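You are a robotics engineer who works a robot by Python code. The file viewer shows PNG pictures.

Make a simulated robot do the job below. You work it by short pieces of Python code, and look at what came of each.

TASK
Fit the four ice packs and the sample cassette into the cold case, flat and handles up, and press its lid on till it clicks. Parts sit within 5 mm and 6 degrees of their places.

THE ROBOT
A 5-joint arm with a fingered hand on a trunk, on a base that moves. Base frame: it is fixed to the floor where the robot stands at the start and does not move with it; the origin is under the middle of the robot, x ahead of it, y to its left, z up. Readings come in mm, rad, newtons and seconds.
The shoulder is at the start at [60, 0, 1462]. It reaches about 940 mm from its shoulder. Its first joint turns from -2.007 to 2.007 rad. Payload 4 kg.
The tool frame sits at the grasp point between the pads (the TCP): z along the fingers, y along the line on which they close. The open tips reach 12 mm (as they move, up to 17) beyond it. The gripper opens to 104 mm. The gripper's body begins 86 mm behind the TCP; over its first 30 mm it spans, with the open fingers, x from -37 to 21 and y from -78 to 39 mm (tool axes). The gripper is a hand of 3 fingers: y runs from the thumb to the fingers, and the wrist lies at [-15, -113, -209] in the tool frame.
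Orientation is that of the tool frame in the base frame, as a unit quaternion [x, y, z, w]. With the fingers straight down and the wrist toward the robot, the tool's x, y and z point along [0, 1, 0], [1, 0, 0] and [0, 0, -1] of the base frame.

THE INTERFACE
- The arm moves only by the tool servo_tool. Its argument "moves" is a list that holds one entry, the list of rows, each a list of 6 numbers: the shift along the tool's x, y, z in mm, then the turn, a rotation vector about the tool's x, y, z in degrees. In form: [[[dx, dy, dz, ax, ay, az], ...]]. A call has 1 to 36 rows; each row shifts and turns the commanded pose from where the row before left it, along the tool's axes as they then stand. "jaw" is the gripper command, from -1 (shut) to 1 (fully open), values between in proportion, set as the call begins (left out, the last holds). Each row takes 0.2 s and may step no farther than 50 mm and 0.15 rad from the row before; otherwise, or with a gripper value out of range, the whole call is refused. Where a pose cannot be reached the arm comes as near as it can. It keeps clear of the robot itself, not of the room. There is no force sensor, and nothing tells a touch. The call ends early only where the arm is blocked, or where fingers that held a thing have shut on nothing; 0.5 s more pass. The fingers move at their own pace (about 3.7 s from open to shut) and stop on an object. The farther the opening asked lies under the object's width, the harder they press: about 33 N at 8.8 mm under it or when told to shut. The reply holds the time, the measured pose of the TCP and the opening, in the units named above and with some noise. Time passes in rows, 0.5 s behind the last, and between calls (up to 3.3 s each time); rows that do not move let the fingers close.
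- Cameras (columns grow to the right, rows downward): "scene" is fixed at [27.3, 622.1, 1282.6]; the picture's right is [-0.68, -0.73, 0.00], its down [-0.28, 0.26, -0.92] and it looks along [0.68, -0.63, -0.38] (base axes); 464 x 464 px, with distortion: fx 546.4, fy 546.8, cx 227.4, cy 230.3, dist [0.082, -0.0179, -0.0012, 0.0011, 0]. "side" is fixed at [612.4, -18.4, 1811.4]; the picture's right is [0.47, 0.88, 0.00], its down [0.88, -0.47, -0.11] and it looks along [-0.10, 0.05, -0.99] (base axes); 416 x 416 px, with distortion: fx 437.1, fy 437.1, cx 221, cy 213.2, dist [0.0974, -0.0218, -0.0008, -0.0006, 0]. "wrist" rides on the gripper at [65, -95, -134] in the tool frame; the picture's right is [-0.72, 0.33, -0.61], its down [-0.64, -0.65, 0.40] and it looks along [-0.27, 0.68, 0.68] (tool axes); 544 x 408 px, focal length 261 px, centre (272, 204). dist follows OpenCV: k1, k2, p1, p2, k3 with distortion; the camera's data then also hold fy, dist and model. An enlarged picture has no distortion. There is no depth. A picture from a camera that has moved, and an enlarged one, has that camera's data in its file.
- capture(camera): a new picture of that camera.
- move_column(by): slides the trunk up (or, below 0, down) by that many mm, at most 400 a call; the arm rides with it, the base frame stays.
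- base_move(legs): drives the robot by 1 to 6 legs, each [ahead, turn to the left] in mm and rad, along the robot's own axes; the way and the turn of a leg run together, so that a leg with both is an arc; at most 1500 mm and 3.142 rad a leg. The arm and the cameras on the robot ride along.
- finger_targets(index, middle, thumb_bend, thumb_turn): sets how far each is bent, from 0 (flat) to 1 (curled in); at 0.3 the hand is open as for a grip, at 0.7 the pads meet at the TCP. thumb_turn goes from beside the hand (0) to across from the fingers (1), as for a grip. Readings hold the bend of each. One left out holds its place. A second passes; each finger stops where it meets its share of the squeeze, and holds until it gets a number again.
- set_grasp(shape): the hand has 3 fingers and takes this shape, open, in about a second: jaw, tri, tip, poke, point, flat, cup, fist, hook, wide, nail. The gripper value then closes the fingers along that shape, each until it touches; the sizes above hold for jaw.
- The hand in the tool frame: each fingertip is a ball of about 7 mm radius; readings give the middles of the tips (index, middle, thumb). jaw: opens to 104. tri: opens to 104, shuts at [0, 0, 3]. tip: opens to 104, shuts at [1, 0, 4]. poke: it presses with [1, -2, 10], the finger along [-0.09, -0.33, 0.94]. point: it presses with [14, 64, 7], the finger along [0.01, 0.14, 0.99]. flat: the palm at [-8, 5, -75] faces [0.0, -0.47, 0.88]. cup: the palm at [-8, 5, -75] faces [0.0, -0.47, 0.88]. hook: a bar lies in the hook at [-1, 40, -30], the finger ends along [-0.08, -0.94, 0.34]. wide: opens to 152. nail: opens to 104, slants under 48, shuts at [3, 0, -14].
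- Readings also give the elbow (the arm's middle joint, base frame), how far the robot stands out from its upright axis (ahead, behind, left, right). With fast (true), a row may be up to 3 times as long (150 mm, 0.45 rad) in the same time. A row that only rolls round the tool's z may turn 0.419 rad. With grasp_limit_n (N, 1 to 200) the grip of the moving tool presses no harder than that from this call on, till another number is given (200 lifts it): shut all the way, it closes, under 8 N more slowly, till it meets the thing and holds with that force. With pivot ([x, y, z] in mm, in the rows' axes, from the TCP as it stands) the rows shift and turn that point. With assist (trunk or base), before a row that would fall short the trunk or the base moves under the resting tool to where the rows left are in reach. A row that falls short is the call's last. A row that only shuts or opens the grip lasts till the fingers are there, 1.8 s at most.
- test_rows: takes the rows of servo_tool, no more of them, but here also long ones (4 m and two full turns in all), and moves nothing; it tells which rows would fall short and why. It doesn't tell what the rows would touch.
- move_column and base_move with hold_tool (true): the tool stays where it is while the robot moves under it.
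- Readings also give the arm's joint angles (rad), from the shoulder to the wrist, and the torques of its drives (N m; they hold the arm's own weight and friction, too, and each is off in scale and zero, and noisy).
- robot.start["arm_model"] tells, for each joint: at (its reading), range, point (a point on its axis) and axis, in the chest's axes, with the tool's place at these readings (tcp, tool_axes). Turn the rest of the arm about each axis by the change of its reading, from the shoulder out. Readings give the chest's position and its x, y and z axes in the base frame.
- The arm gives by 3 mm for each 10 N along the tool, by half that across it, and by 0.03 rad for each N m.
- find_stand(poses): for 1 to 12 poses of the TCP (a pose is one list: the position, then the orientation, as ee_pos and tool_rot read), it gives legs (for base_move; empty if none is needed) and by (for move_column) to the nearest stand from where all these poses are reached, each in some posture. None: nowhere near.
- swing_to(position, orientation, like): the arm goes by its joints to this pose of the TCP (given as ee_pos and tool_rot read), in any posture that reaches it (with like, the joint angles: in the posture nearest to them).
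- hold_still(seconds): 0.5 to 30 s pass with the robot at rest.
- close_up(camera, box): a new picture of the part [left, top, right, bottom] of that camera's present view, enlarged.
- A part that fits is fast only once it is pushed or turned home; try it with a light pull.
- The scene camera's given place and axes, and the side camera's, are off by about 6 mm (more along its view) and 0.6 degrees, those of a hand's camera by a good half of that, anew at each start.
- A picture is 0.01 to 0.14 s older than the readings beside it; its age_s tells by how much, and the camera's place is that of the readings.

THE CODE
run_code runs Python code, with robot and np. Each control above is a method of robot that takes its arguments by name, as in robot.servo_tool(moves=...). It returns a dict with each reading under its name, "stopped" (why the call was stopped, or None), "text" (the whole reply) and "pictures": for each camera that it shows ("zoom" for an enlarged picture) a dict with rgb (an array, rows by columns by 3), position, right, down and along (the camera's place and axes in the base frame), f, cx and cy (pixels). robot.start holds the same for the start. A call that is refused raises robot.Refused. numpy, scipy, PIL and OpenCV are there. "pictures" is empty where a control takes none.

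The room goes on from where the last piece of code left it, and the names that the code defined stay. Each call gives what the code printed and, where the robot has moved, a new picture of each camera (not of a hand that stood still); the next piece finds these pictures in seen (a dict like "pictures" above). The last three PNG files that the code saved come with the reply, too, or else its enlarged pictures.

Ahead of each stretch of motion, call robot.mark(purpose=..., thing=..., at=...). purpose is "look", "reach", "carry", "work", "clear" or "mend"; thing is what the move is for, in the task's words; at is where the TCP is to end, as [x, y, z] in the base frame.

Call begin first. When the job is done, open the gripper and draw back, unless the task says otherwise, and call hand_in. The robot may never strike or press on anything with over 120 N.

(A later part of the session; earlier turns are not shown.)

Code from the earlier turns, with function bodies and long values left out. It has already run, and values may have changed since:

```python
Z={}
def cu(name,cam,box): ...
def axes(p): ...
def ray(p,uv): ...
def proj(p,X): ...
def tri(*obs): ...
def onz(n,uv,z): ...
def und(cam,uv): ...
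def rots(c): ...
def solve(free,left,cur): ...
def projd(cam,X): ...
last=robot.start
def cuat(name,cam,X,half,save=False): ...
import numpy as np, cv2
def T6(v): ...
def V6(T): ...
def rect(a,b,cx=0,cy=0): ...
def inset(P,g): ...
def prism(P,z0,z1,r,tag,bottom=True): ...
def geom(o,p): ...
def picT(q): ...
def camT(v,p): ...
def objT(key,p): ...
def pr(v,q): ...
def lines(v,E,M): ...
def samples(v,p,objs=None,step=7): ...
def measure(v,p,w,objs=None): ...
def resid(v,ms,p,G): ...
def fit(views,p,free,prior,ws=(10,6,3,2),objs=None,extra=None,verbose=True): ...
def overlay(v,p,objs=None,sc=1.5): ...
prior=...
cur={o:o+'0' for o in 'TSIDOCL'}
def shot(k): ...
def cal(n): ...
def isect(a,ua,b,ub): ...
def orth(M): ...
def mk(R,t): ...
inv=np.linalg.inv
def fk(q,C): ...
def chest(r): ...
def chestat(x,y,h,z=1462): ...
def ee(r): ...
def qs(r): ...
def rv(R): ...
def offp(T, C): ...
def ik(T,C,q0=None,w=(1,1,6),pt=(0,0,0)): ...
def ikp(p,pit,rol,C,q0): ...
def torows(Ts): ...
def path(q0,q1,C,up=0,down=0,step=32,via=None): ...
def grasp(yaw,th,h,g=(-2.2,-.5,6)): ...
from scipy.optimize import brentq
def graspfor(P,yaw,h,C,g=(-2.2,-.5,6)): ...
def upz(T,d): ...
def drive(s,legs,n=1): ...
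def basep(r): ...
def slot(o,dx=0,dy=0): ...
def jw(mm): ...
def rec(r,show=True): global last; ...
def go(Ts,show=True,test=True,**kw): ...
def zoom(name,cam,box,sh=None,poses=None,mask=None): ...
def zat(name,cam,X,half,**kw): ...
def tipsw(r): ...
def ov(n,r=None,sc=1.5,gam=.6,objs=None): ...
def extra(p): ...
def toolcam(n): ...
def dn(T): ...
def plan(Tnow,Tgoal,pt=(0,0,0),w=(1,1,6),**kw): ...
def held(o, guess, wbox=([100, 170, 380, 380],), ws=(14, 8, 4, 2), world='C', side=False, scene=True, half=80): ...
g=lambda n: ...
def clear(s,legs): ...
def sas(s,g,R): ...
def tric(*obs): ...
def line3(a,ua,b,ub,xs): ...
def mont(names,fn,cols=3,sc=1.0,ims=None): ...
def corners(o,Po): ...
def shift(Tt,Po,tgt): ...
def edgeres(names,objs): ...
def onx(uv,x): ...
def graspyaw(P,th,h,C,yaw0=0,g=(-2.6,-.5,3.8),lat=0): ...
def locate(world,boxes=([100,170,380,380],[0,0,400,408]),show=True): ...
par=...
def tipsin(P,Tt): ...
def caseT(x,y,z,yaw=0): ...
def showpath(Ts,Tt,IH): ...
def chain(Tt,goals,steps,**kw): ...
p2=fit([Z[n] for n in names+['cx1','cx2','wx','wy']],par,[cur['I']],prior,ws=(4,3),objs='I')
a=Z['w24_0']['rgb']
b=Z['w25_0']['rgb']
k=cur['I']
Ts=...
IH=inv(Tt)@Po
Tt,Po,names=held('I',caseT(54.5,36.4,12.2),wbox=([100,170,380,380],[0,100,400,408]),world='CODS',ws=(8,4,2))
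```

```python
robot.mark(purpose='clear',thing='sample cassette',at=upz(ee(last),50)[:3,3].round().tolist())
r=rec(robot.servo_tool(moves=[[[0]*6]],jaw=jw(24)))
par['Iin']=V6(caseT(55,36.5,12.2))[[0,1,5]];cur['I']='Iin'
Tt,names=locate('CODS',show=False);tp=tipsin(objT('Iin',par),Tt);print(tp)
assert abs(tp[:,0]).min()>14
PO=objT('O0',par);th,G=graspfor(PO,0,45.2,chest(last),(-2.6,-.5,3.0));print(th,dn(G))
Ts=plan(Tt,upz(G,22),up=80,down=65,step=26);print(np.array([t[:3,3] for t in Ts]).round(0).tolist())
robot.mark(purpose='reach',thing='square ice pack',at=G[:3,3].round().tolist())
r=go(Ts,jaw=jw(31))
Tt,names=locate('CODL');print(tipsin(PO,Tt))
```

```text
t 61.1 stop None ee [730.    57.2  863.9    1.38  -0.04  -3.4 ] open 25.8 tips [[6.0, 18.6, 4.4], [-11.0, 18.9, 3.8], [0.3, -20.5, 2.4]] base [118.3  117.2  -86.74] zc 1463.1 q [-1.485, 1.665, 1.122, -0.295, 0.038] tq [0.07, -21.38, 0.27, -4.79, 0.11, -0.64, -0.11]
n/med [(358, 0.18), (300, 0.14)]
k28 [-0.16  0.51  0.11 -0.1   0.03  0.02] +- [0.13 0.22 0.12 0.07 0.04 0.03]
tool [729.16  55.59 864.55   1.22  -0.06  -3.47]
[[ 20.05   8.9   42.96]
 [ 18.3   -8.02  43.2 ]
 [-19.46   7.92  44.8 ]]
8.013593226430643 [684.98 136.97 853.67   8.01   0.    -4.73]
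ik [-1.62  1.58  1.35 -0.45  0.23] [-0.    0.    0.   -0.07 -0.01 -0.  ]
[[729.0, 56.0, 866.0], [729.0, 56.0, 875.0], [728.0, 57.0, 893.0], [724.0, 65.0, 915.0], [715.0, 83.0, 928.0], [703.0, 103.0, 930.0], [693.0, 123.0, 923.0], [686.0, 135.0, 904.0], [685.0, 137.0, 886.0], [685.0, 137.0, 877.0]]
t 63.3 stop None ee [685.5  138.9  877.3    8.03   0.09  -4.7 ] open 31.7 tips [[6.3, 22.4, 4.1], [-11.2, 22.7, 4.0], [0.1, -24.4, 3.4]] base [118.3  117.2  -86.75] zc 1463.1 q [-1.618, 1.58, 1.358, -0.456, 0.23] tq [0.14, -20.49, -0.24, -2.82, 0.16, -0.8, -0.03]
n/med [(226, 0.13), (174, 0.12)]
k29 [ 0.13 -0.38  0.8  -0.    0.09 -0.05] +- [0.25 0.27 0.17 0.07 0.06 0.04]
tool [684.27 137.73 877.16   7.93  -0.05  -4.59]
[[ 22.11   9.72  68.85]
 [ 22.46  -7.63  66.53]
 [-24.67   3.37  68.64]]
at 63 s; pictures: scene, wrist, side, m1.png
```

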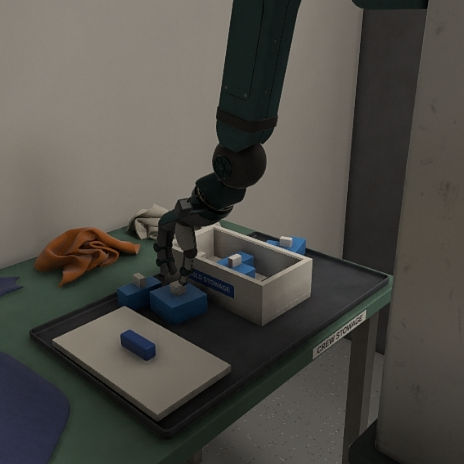

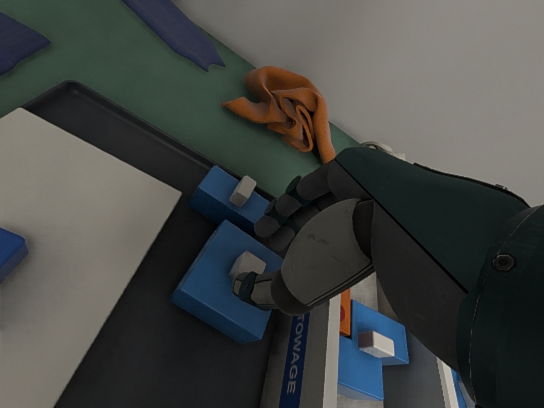

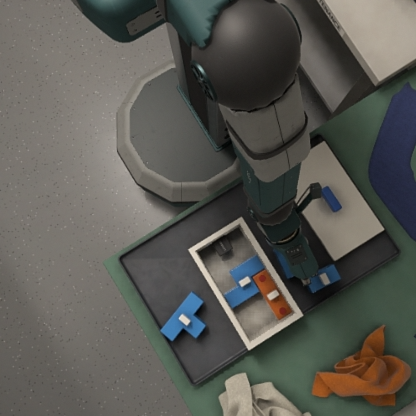

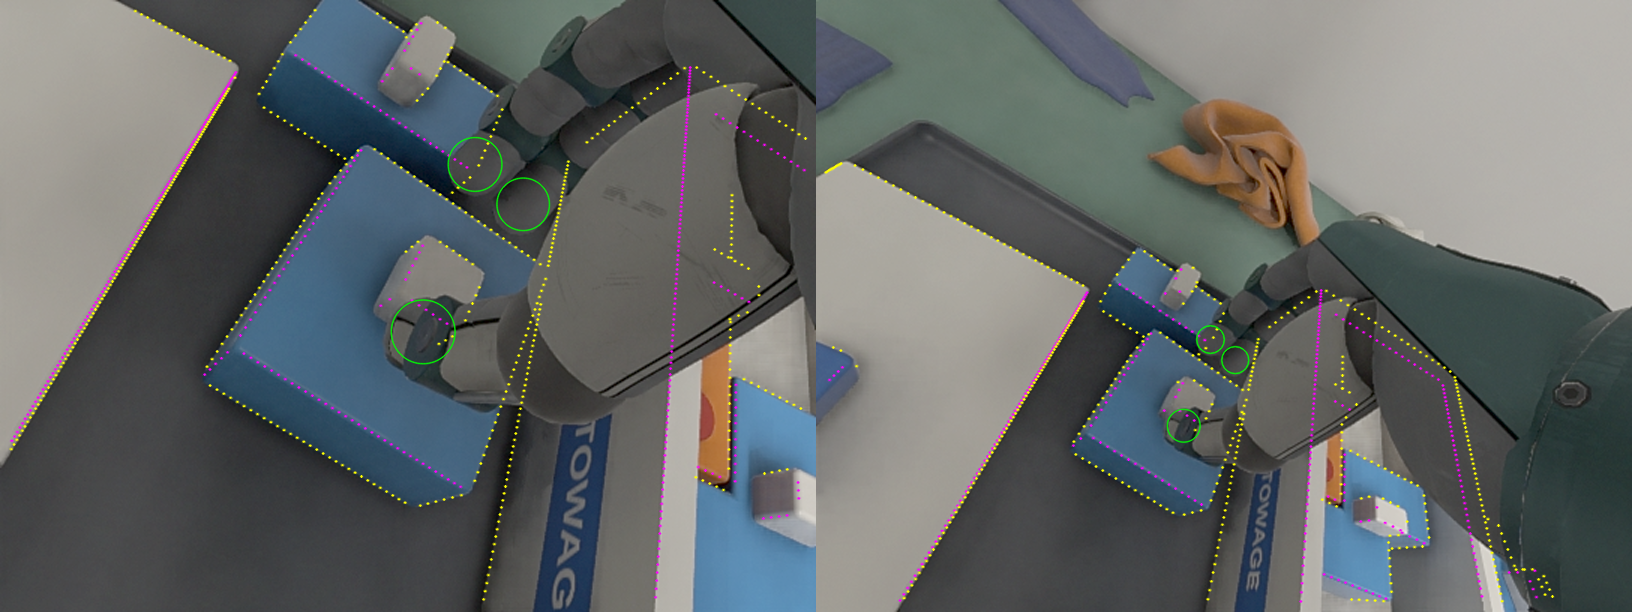

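```python
zat('sIn','side',(715,20,850),85)
par.update(fit([Z['sIn']],par,['Sin','Iin'],prior,ws=(4,2),objs='SI'));corners('S',objT('Sin',par));corners('I',objT('Iin',par));mont(None,'m2.png',1,ims=[ov('sIn',sc=2)])
r=go(plan(Tt,G,step=11))
Tt,names=locate('CODL',show=False)
tp=tipsin(PO,Tt);print(tp)
if abs(tp[:2,1].mean())<.7 and abs(tp[:2,2].mean()-44.5)<1.3:
    r=rec(robot.servo_tool(moves=[[[0]*6]],jaw=-1,grasp_limit_n=14));print(r['bend'])
    Tt,Po,names=held('O',PO,world='CDL',side=True)
```

```text
n/med [(59, 0.2)]
Sin [ 675.91   10.58 -176.24] +- [0.09 0.18 0.18]
Iin [728.45  50.15   3.56] +- [0.2  0.34 2.26]
corners in case [[-1.0, 53.0, 12.2], [-35.5, 52.9, 12.2], [-35.1, -17.5, 12.2], [0.8, -17.3, 12.2], [1.0, -53.3, 12.2], [35.5, -53.1, 12.2], [35.1, 17.3, 12.2], [-0.9, 17.1, 12.2]] inner [108.44  54.54]
corners in case [[1.7, 18.9, 12.2], [108.0, 19.1, 12.2], [107.9, 53.5, 12.2], [1.6, 53.3, 12.2]] inner [108.44  54.54]
ik [-1.62  1.65  1.27 -0.44  0.23] [-0.    0.   -0.   -0.05 -0.01 -0.  ]
t 64.2 stop None ee [686.   137.9  852.7    7.95   0.    -4.71] open 31.9 tips [[6.3, 22.4, 4.1], [-11.1, 22.2, 3.8], [0.1, -24.4, 3.4]] base [118.3  117.2  -86.75] zc 1463.1 q [-1.614, 1.656, 1.264, -0.436, 0.227] tq [0.36, -19.5, 0.13, -2.58, 0.07, -0.54, -0.1]
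n/med [(219, 0.22), (171, 0.17)]
k30 [ 0.71  0.05 -0.03 -0.11  0.13 -0.1 ] +- [0.28 0.27 0.15 0.07 0.08 0.05]
tool [686.11 136.24 852.94   7.69   0.06  -4.71]
[[ 24.08   8.32  44.56]
 [ 23.88  -8.96  42.53]
 [-22.72   2.07  44.47]]
t 65.7 stop None ee [685.6  137.7  852.2    7.95   0.    -4.71] open 16.9 tips [[6.1, 12.5, 4.6], [-10.7, 14.3, 4.1], [0.3, -16.4, 1.3]] base [118.4  117.2  -86.75] zc 1463.1 q [-1.614, 1.658, 1.264, -0.438, 0.227] tq [0.2, -19.65, -0.44, -3.64, 0.07, -0.64, 0.0]
[0.66, 0.65, 0.63, 1.0]
n/med [(147, 0.18), (127, 0.15)]
k31 [ 0.64  0.11 -0.15 -0.12  0.15 -0.04] +- [0.27 0.32 0.21 0.07 0.08 0.05]
n/med [(70, 0.11), (27, 0.08), (89, 0.21), (31, 0.09)]
Oh31 [684.09 134.91 805.24  -0.06   0.11  -4.78] +- [0.1  0.08 0.1  0.18 0.22 0.13]
tool [685.54 136.04 852.51   7.7    0.02  -4.75] in hand [ -1.34  -7.57 -46.68  -7.75   0.08  -0.05] in case [ 15.63 123.49   0.1   -0.06   0.11  -8.24]
tips in part [[13.8, 7.9, 43.6], [15.6, -8.8, 41.8], [-15.1, 1.7, 46.0]]
at 66 s; pictures: scene, wrist, side, m2.png, m1.png
```

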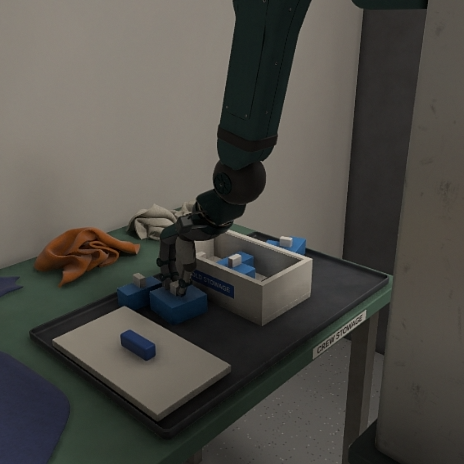

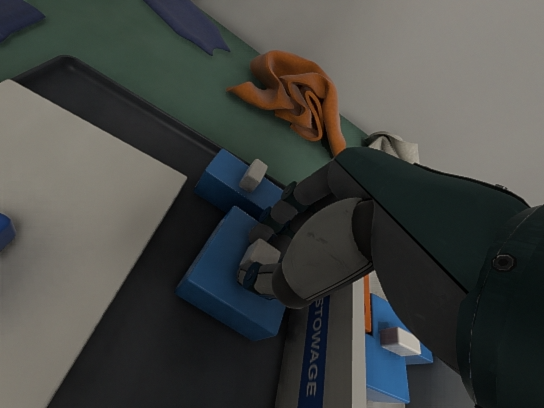

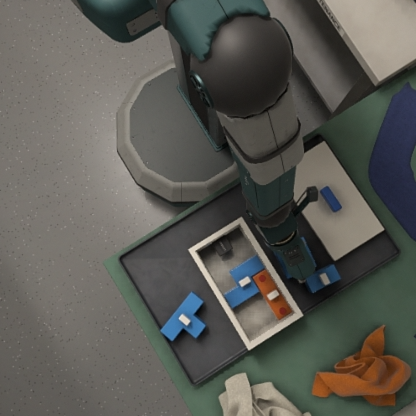

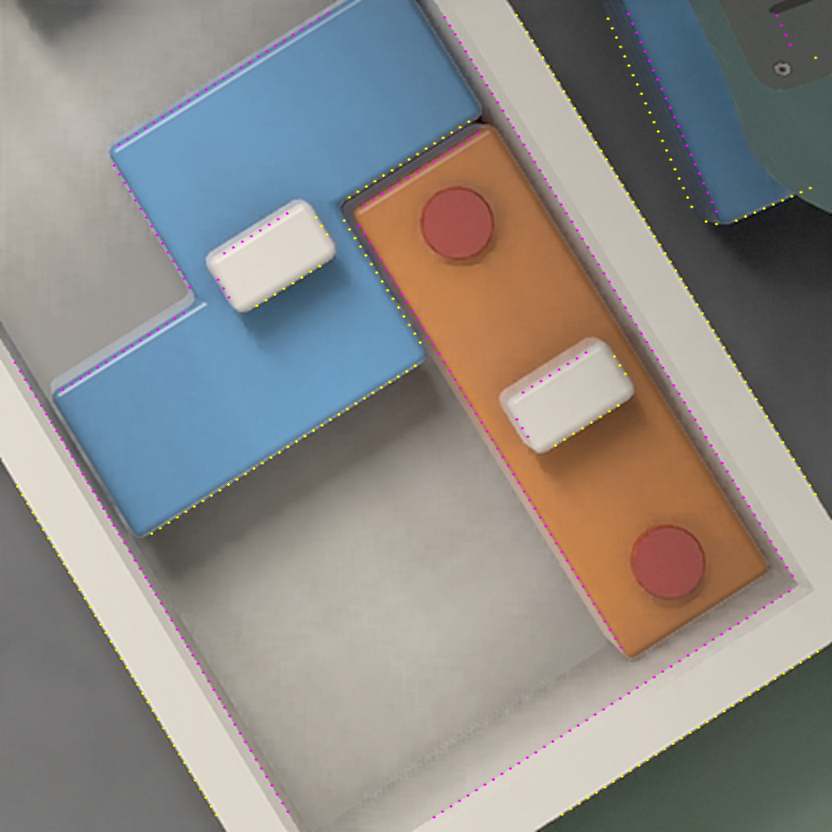

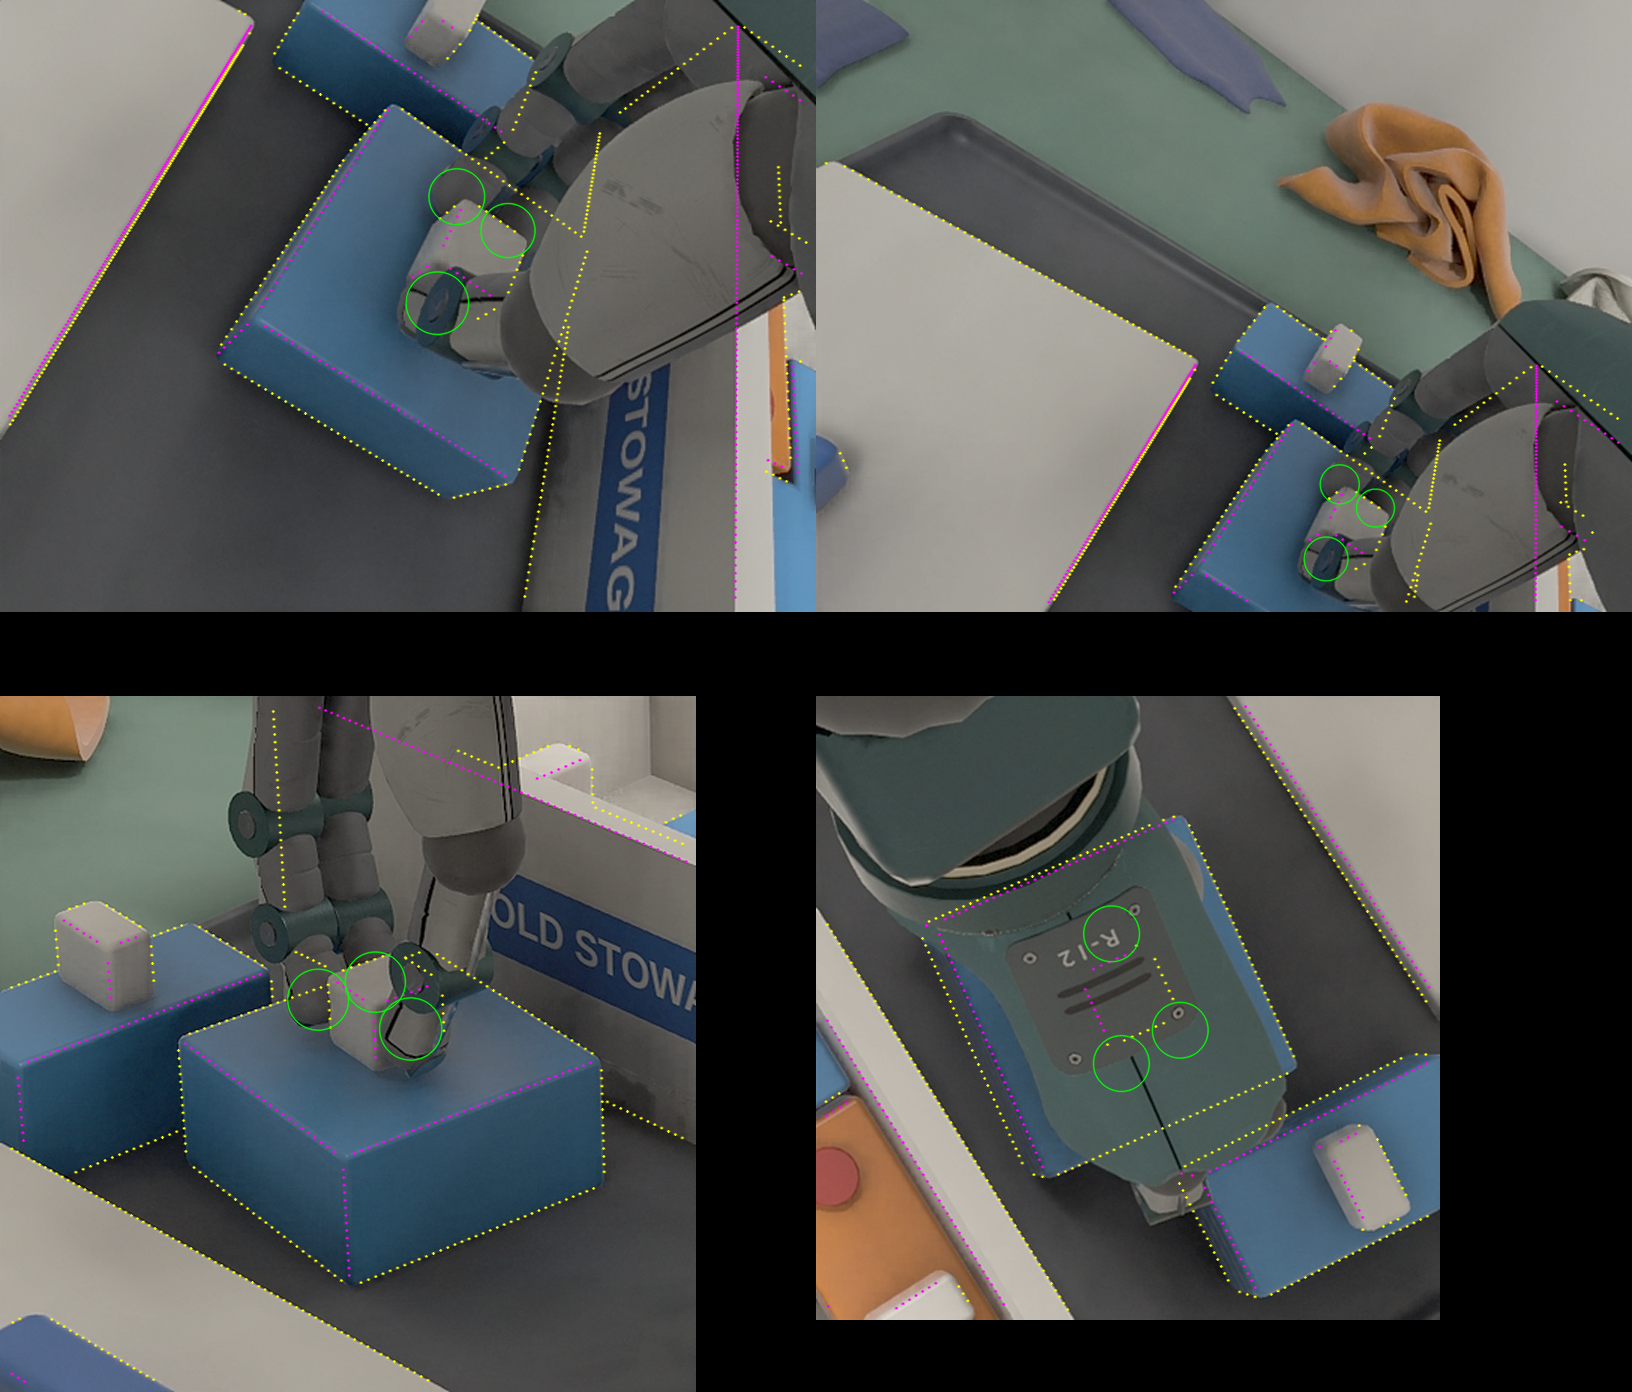

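```python
IH=inv(Tt)@Po;Gp=slot('O')@inv(IH)
robot.mark(purpose='carry',thing='square ice pack',at=Gp[:3,3].round().tolist())
r=go(plan(Tt,upz(Tt,92),step=22))
Tt,Po,names=held('O',ee(last)@IH,wbox=([100,170,380,380],[0,100,420,408]),world='CDLS',side=True,ws=(20,14,8,4,2));IH=inv(Tt)@Po
Gp=slot('O')@inv(IH)
d=brentq(lambda d:offp(Gp,chestat(*drive(basep(last),[[d,0]])[-1])),-100,600);s=drive(basep(last),[[d,0]])[-1];print(d,s,clear(basep(last),[[d,0]]),ik(Gp,chestat(*s)))
```

```text
ik [-1.61  1.38  1.56 -0.45  0.23] [-0.  0. -0. -0. -0. -0.]
t 67.3 stop None ee [685.3  135.7  943.8    7.95   0.    -4.71] open 16.8 tips [[6.1, 12.5, 4.6], [-11.6, 14.0, 4.5], [0.3, -16.4, 1.3]] base [118.4  117.2  -86.75] zc 1463.1 q [-1.613, 1.384, 1.555, -0.456, 0.227] tq [0.11, -21.04, 0.23, -4.19, 0.11, -0.78, 0.08]
n/med [(185, 0.11), (214, 0.15), (95, 0.1)]
k32 [ 1.38  0.26 -0.42 -0.04  0.08  0.02] +- [0.23 0.31 0.16 0.06 0.04 0.03]
n/med [(70, 0.2), (47, 0.16), (29, 0.18), (86, 0.28), (49, 0.5)]
Oh32 [684.25 134.42 896.2    0.21   0.15  -4.93] +- [0.09 0.07 0.09 0.17 0.2  0.13]
tool [685.97 135.71 943.54   7.68   0.07  -4.69] in hand [ -1.55  -7.74 -46.73  -7.47   0.04  -0.24] in case [ 15.76 122.99  91.06   0.21   0.15  -8.38]
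tips in part [[14.0, 8.3, 43.6], [15.5, -9.3, 41.4], [-14.9, 2.0, 46.1]]
229.10108505188913 [ 131.39 -111.53  -86.75] {'leg': np.float64(373.0), 'backleg': np.float64(892.0), 'wall': np.float64(957.0), 'rack': np.float64(938.0), 'bench': np.float64(345.0)} (array([-1.75,  1.73,  0.96, -0.2 ,  0.21]), array([ 0., -0.,  0.,  0.,  0.,  0.]))
at 67 s; pictures: scene, wrist, side, m1.png
```

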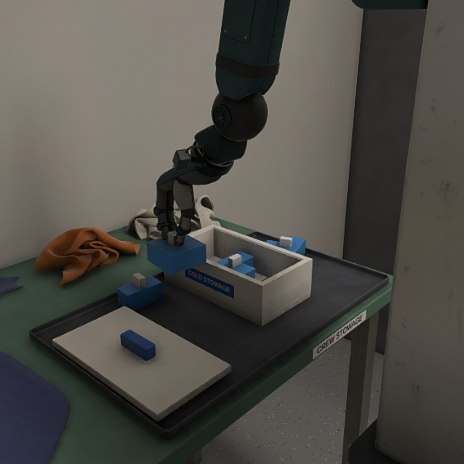

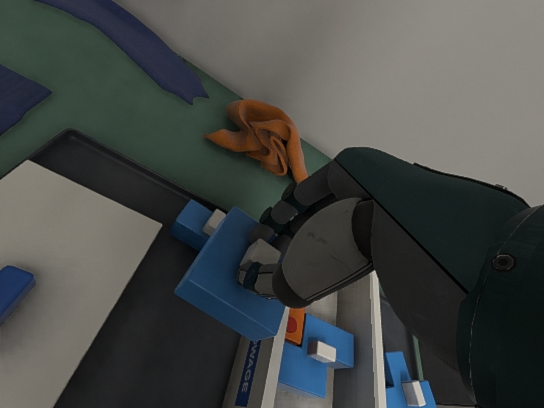

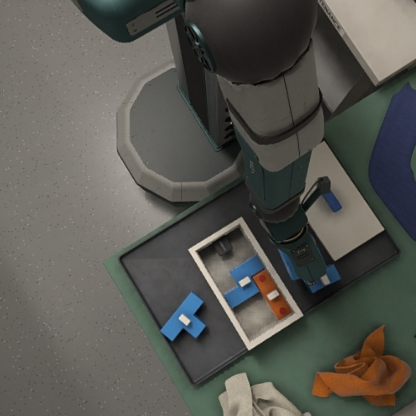

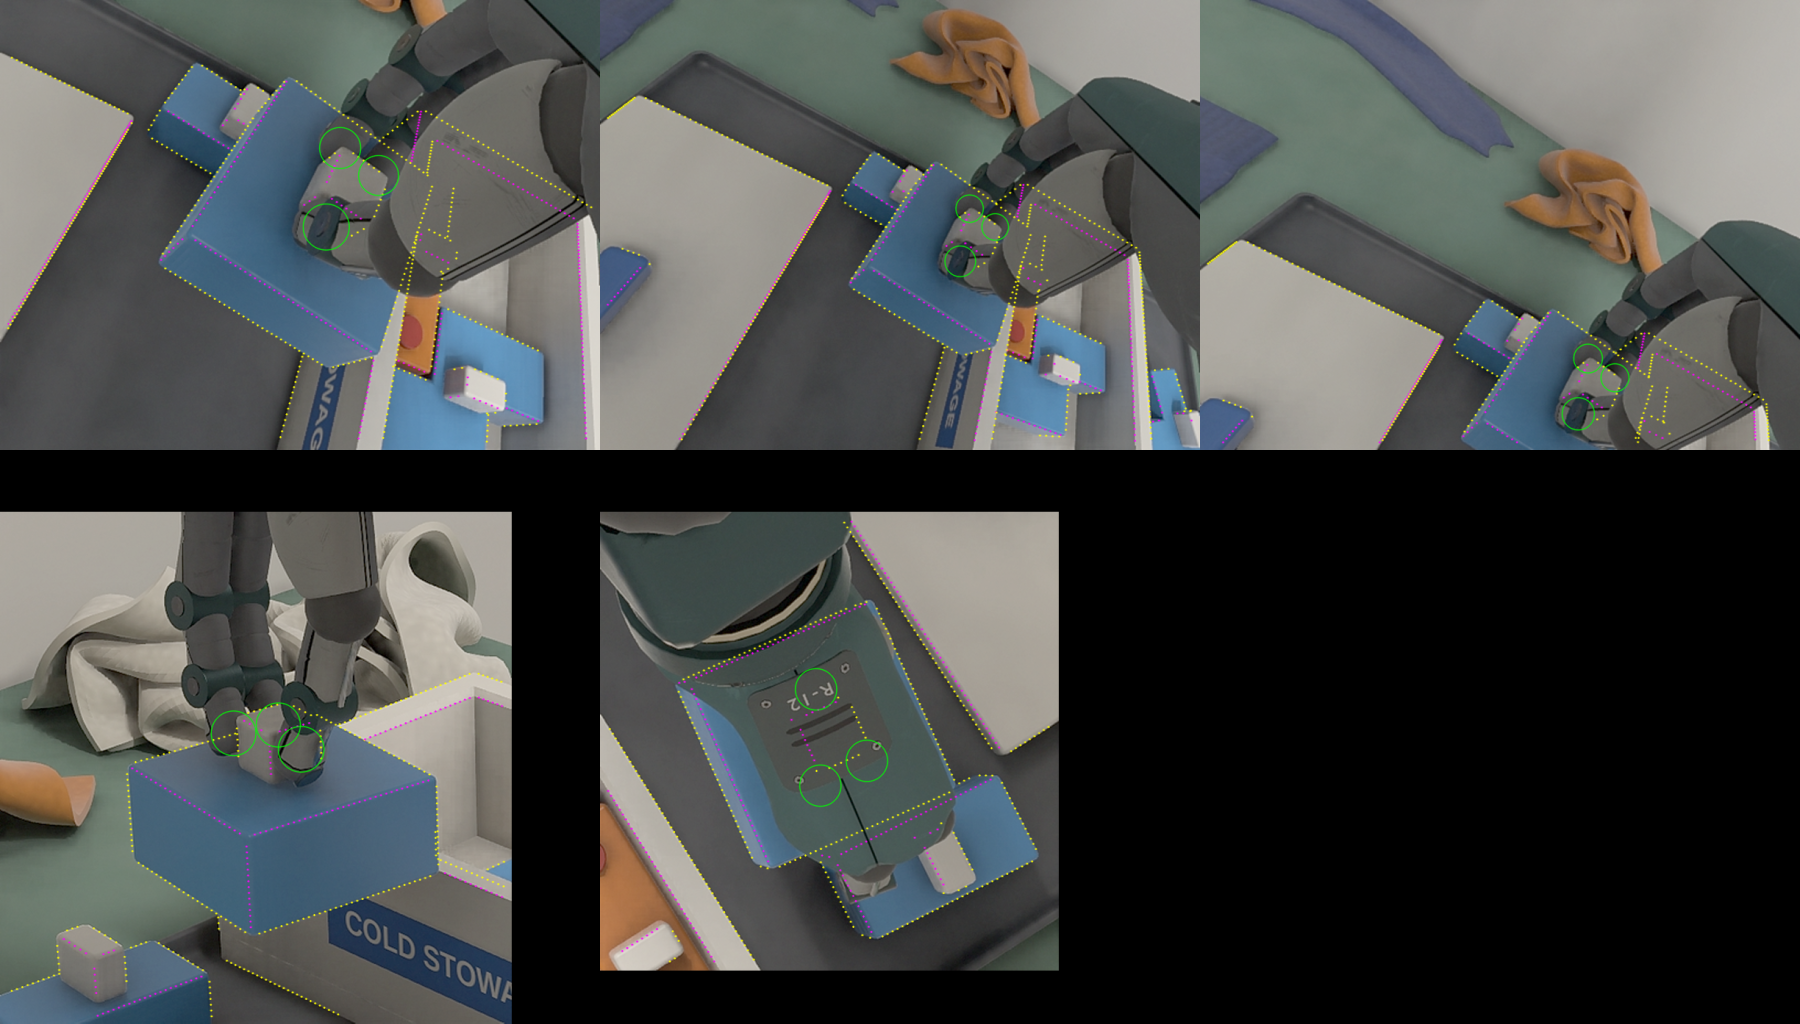

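```python
r=rec(robot.base_move(legs=[[d+2,0]]));print(offp(Gp,chest(last)))
Tt,names=locate('CST',show=False)
r=go(plan(Tt,caseT(71.6,-17.6,80)@inv(IH),pt=IH[:3,3],w=(1,4,8),step=20,down=14))
Tt,Po,names=held('O',ee(last)@IH,wbox=([100,170,380,380],[0,100,420,408]),world='CDS',side=True);IH=inv(Tt)@Po;corners('O',Po)
```

```text
t 69.4 stop None ee [698.2  -93.6  944.1    7.96  -0.    -4.63] open 16.8 tips [[6.1, 12.5, 4.6], [-11.6, 14.0, 4.5], [0.3, -16.4, 1.3]] base [ 132.1  -113.3   -86.81] zc 1462.1 q [-1.613, 1.382, 1.555, -0.454, 0.227] tq [-0.24, -21.63, 0.07, -3.39, 0.01, -0.86, 0.03]
-1.8735356045183948
n/med [(230, 0.09), (232, 0.12)]
k33 [ 0.32  0.4   0.57 -0.05  0.04 -0.06] +- [0.25 0.32 0.2  0.06 0.06 0.05]
tool [698.35 -94.73 943.5    7.89   0.1   -4.77]
ik [-1.75  1.5   1.22 -0.24  0.22] [ 0.  -0.  -0.   0.1  0.   0. ]
t 71.3 stop None ee [748.9    0.7  932.6    7.55   0.17   3.59] open 16.8 tips [[6.1, 12.5, 4.6], [-11.6, 14.0, 4.5], [0.3, -16.4, 1.3]] base [ 131.   -111.1   -86.81] zc 1461.9 q [-1.752, 1.508, 1.216, -0.237, 0.222] tq [-0.26, -22.55, -0.02, -5.06, 0.08, -0.95, 0.03]
n/med [(244, 0.06), (301, 0.08), (181, 0.08)]
k34 [ 0.14  0.54 -0.15 -0.05  0.04 -0.03] +- [0.24 0.24 0.17 0.06 0.06 0.04]
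n/med [(47, 0.11), (32, 0.08), (12, 0.31), (88, 0.21), (45, 0.24)]
Oh34 [747.64  -1.46 884.31   0.06   0.41   3.36] +- [0.09 0.11 0.09 0.18 0.19 0.16]
tool [749.27  -0.15 931.66   7.57   0.14   3.5 ] in hand [ -1.59  -7.44 -46.78  -7.51   0.25  -0.18] in case [ 70.85 -16.46  79.17   0.06   0.41  -0.09]
tips in part [[13.9, 7.9, 43.7], [15.4, -9.6, 41.5], [-15.0, 1.7, 46.0]]
corners in case [[35.6, -51.6, 79.4], [106.0, -51.7, 78.9], [106.1, 18.7, 79.0], [35.7, 18.8, 79.5]] inner [108.44  54.54]
at 71 s; pictures: scene, wrist, side, m1.png
```

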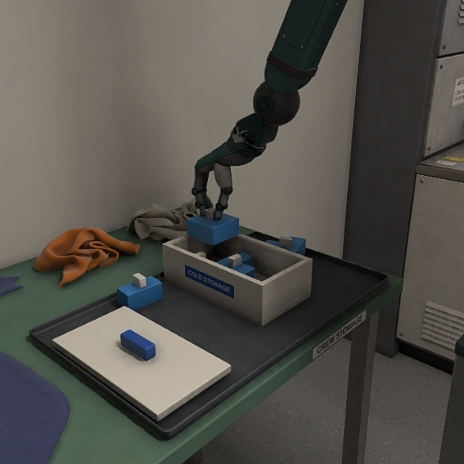

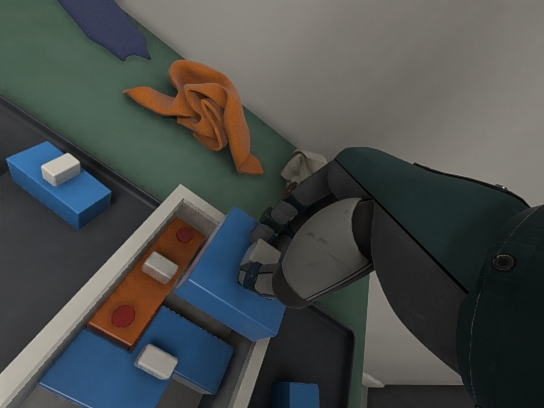

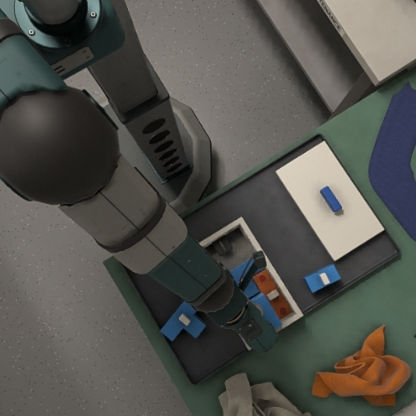

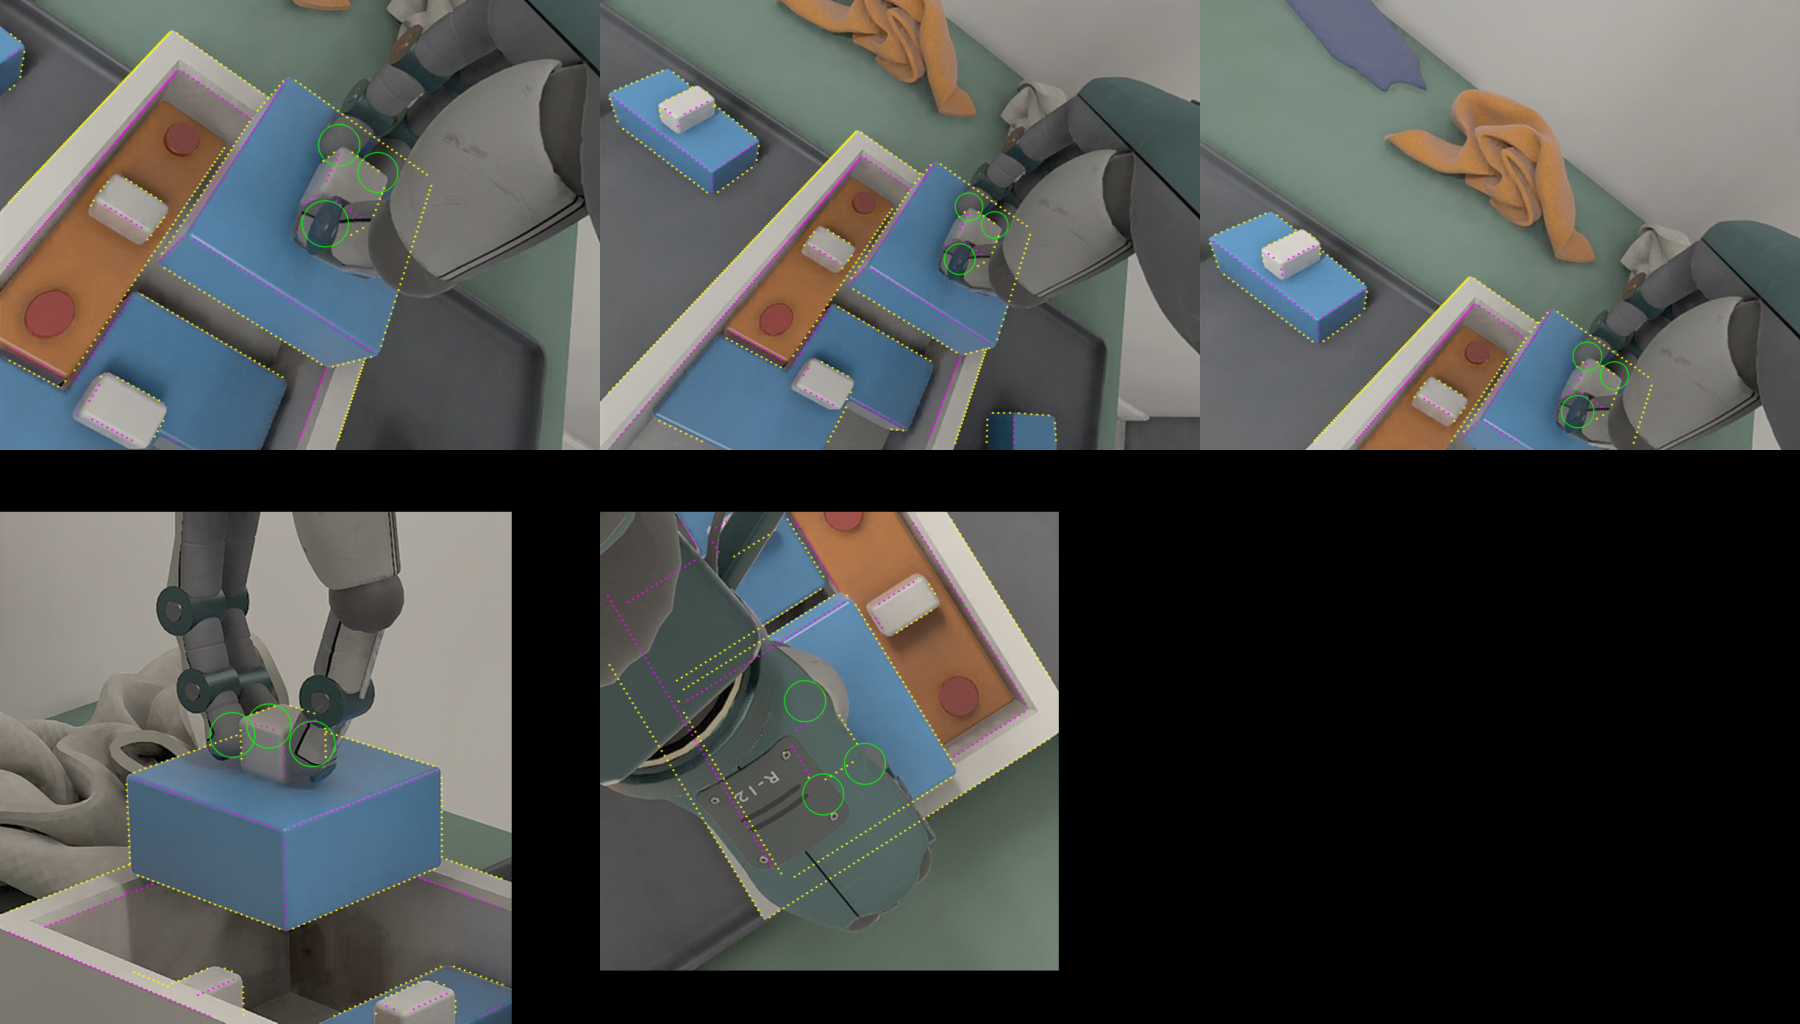

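```python
par.update(fit([Z[n] for n in names+['sIn']],par,['Sin','Iin'],prior,ws=(3,2),objs='SI'));corners('S',objT('Sin',par));corners('I',objT('Iin',par))
r=go(plan(Tt,shift(Tt,Po,[72.1,-18.1,50]),pt=IH[:3,3],w=(1,4,8),step=11))
Tt,Po,names=held('O',ee(last)@IH,wbox=([100,170,380,380],[0,100,420,408]),world='CDS',side=True,ws=(8,4,2));corners('O',Po);corners('O',Tt@IH)
```

```text
n/med [(84, 0.21), (70, 0.2), (23, 0.32), (38, 0.33), (25, 0.45), (59, 0.29)]
Sin [ 675.96   10.77 -176.51] +- [0.05 0.12 0.11]
Iin [728.39  50.37   3.32] +- [0.1  0.08 0.16]
corners in case [[-0.7, 53.2, 12.2], [-35.2, 53.2, 12.2], [-35.2, -17.2, 12.2], [0.8, -17.2, 12.2], [0.8, -53.1, 12.2], [35.3, -53.1, 12.2], [35.2, 17.3, 12.2], [-0.7, 17.3, 12.2]] inner [108.44  54.54]
corners in case [[1.5, 19.3, 12.2], [107.9, 19.1, 12.2], [108.0, 53.5, 12.2], [1.6, 53.8, 12.2]] inner [108.44  54.54]
ik [-1.75  1.6   1.11 -0.22  0.22] [-0.    0.    0.   -0.11 -0.   -0.  ]
t 72.6 stop None ee [749.4   -0.8  903.1    7.46  -0.08   3.73] open 16.0 tips [[6.1, 12.5, 4.6], [-11.1, 14.3, 4.3], [0.3, -16.4, 1.3]] base [ 131.   -111.1   -86.81] zc 1461.9 q [-1.751, 1.599, 1.115, -0.23, 0.213] tq [-0.59, -23.58, 0.08, -4.72, 0.07, -0.95, 0.06]
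n/med [(298, 0.08), (358, 0.09), (235, 0.09)]
k35 [ 0.95  1.58 -0.11 -0.09  0.11 -0.02] +- [0.21 0.19 0.13 0.05 0.06 0.03]
n/med [(44, 0.17), (29, 0.06), (11, 0.3), (56, 0.16), (42, 0.36)]
Oh35 [749.39  -3.29 855.37   0.33   0.49   3.62] +- [0.09 0.14 0.11 0.22 0.22 0.18]
tool [751.1   -1.91 902.77   7.33  -0.06   3.65] in hand [ -1.85  -7.3  -46.85  -7.01   0.54  -0.1 ] in case [ 72.48 -18.4   50.23   0.33   0.49   0.17]
tips in part [[13.9, 8.2, 43.7], [15.8, -8.9, 41.9], [-15.0, 2.0, 46.0]]
corners in case [[37.4, -53.7, 50.3], [107.8, -53.5, 49.7], [107.6, 16.9, 50.1], [37.2, 16.7, 50.7]] inner [108.44  54.54]
corners in case [[37.6, -53.8, 50.5], [108.0, -53.7, 50.3], [107.9, 16.7, 50.0], [37.5, 16.6, 50.3]] inner [108.44  54.54]
at 73 s; pictures: scene, wrist, side, m1.png
```

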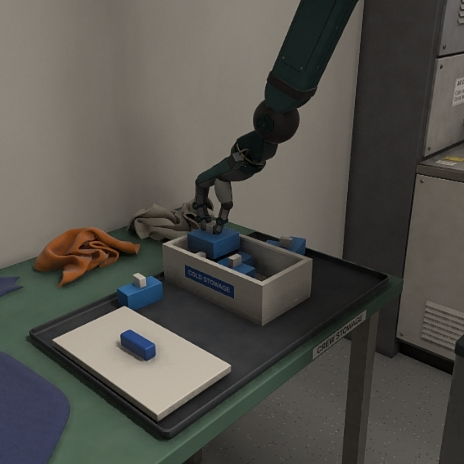

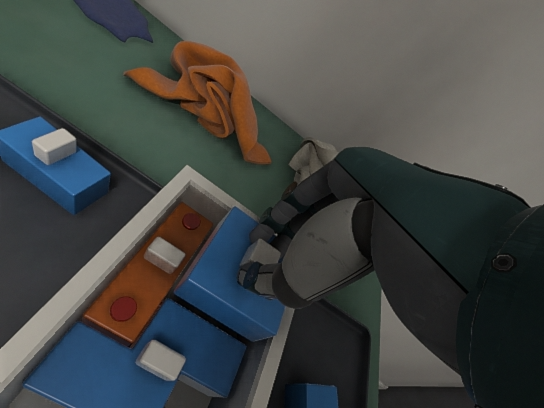

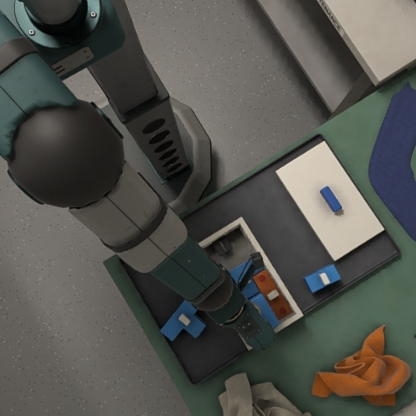

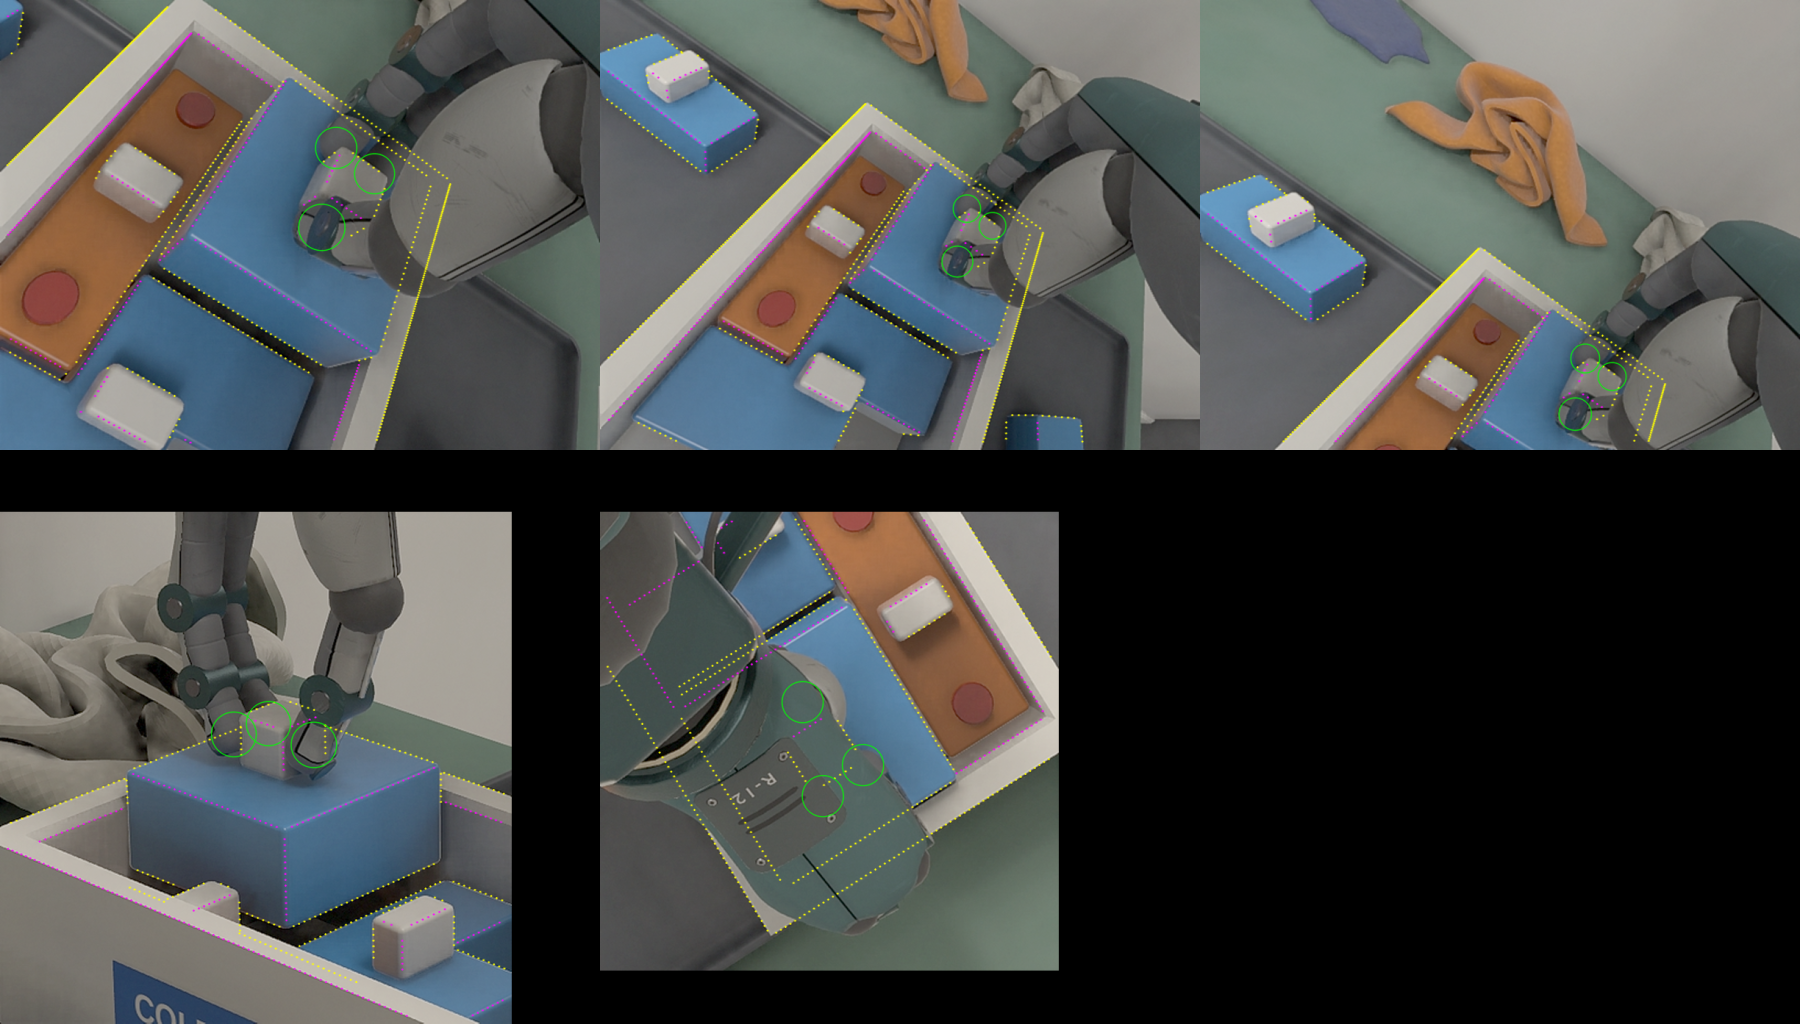

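```python
r=go(plan(Tt,shift(Tt,Po,[71.7,-17.9,11.0]),pt=IH[:3,3],w=(1,4,8),step=8))
Tt,Po,names=held('O',caseT(72,-18,12.2),wbox=([100,170,380,380],[0,100,420,408]),world='CDS',side=True,ws=(8,4,2));corners('O',Po);corners('O',Tt@IH)
```

```text
ik [-1.75  1.73  0.95 -0.2   0.21] [ 0.   -0.   -0.    0.04  0.    0.  ]
t 74.4 stop None ee [749.9   -1.6  868.3    7.35  -0.81   3.76] open 15.5 tips [[5.1, 12.2, 2.9], [-11.7, 10.8, 4.4], [0.1, -18.0, 3.5]] base [ 129.7 -111.   -86.8] zc 1461.8 q [-1.749, 1.721, 0.976, -0.223, 0.209] tq [2.19, -19.26, -0.26, -5.01, 0.02, -0.55, -0.11]
n/med [(327, 0.11), (502, 0.09), (394, 0.13)]
k36 [ 1.39  1.   -0.94 -0.04  0.03 -0.06] +- [0.19 0.17 0.12 0.05 0.06 0.03]
n/med [(16, 0.2), (11, 0.23), (11, 0.23), (17, 0.5), (34, 0.32)]
Oh36 [748.16  -4.32 821.02  -0.49  -2.02   2.04] +- [0.39 0.41 0.24 0.67 0.52 0.28]
tool [749.65  -2.46 868.41   7.26  -0.77   3.74] in hand [ -2.25  -7.73 -46.76  -7.78  -1.45  -1.53] in case [ 71.2  -19.35  15.89  -0.49  -2.02  -1.42]
tips in part [[15.2, 7.2, 44.9], [14.2, -9.3, 41.1], [-14.9, 1.4, 44.2]]
corners in case [[35.1, -53.7, 14.9], [105.5, -55.4, 17.4], [107.2, 15.0, 16.8], [36.9, 16.7, 14.3]] inner [108.44  54.54]
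corners in case [[36.7, -54.3, 15.7], [107.1, -54.2, 16.4], [107.0, 16.2, 16.1], [36.6, 16.1, 15.4]] inner [108.44  54.54]
at 74 s; pictures: scene, wrist, side, m1.png
```

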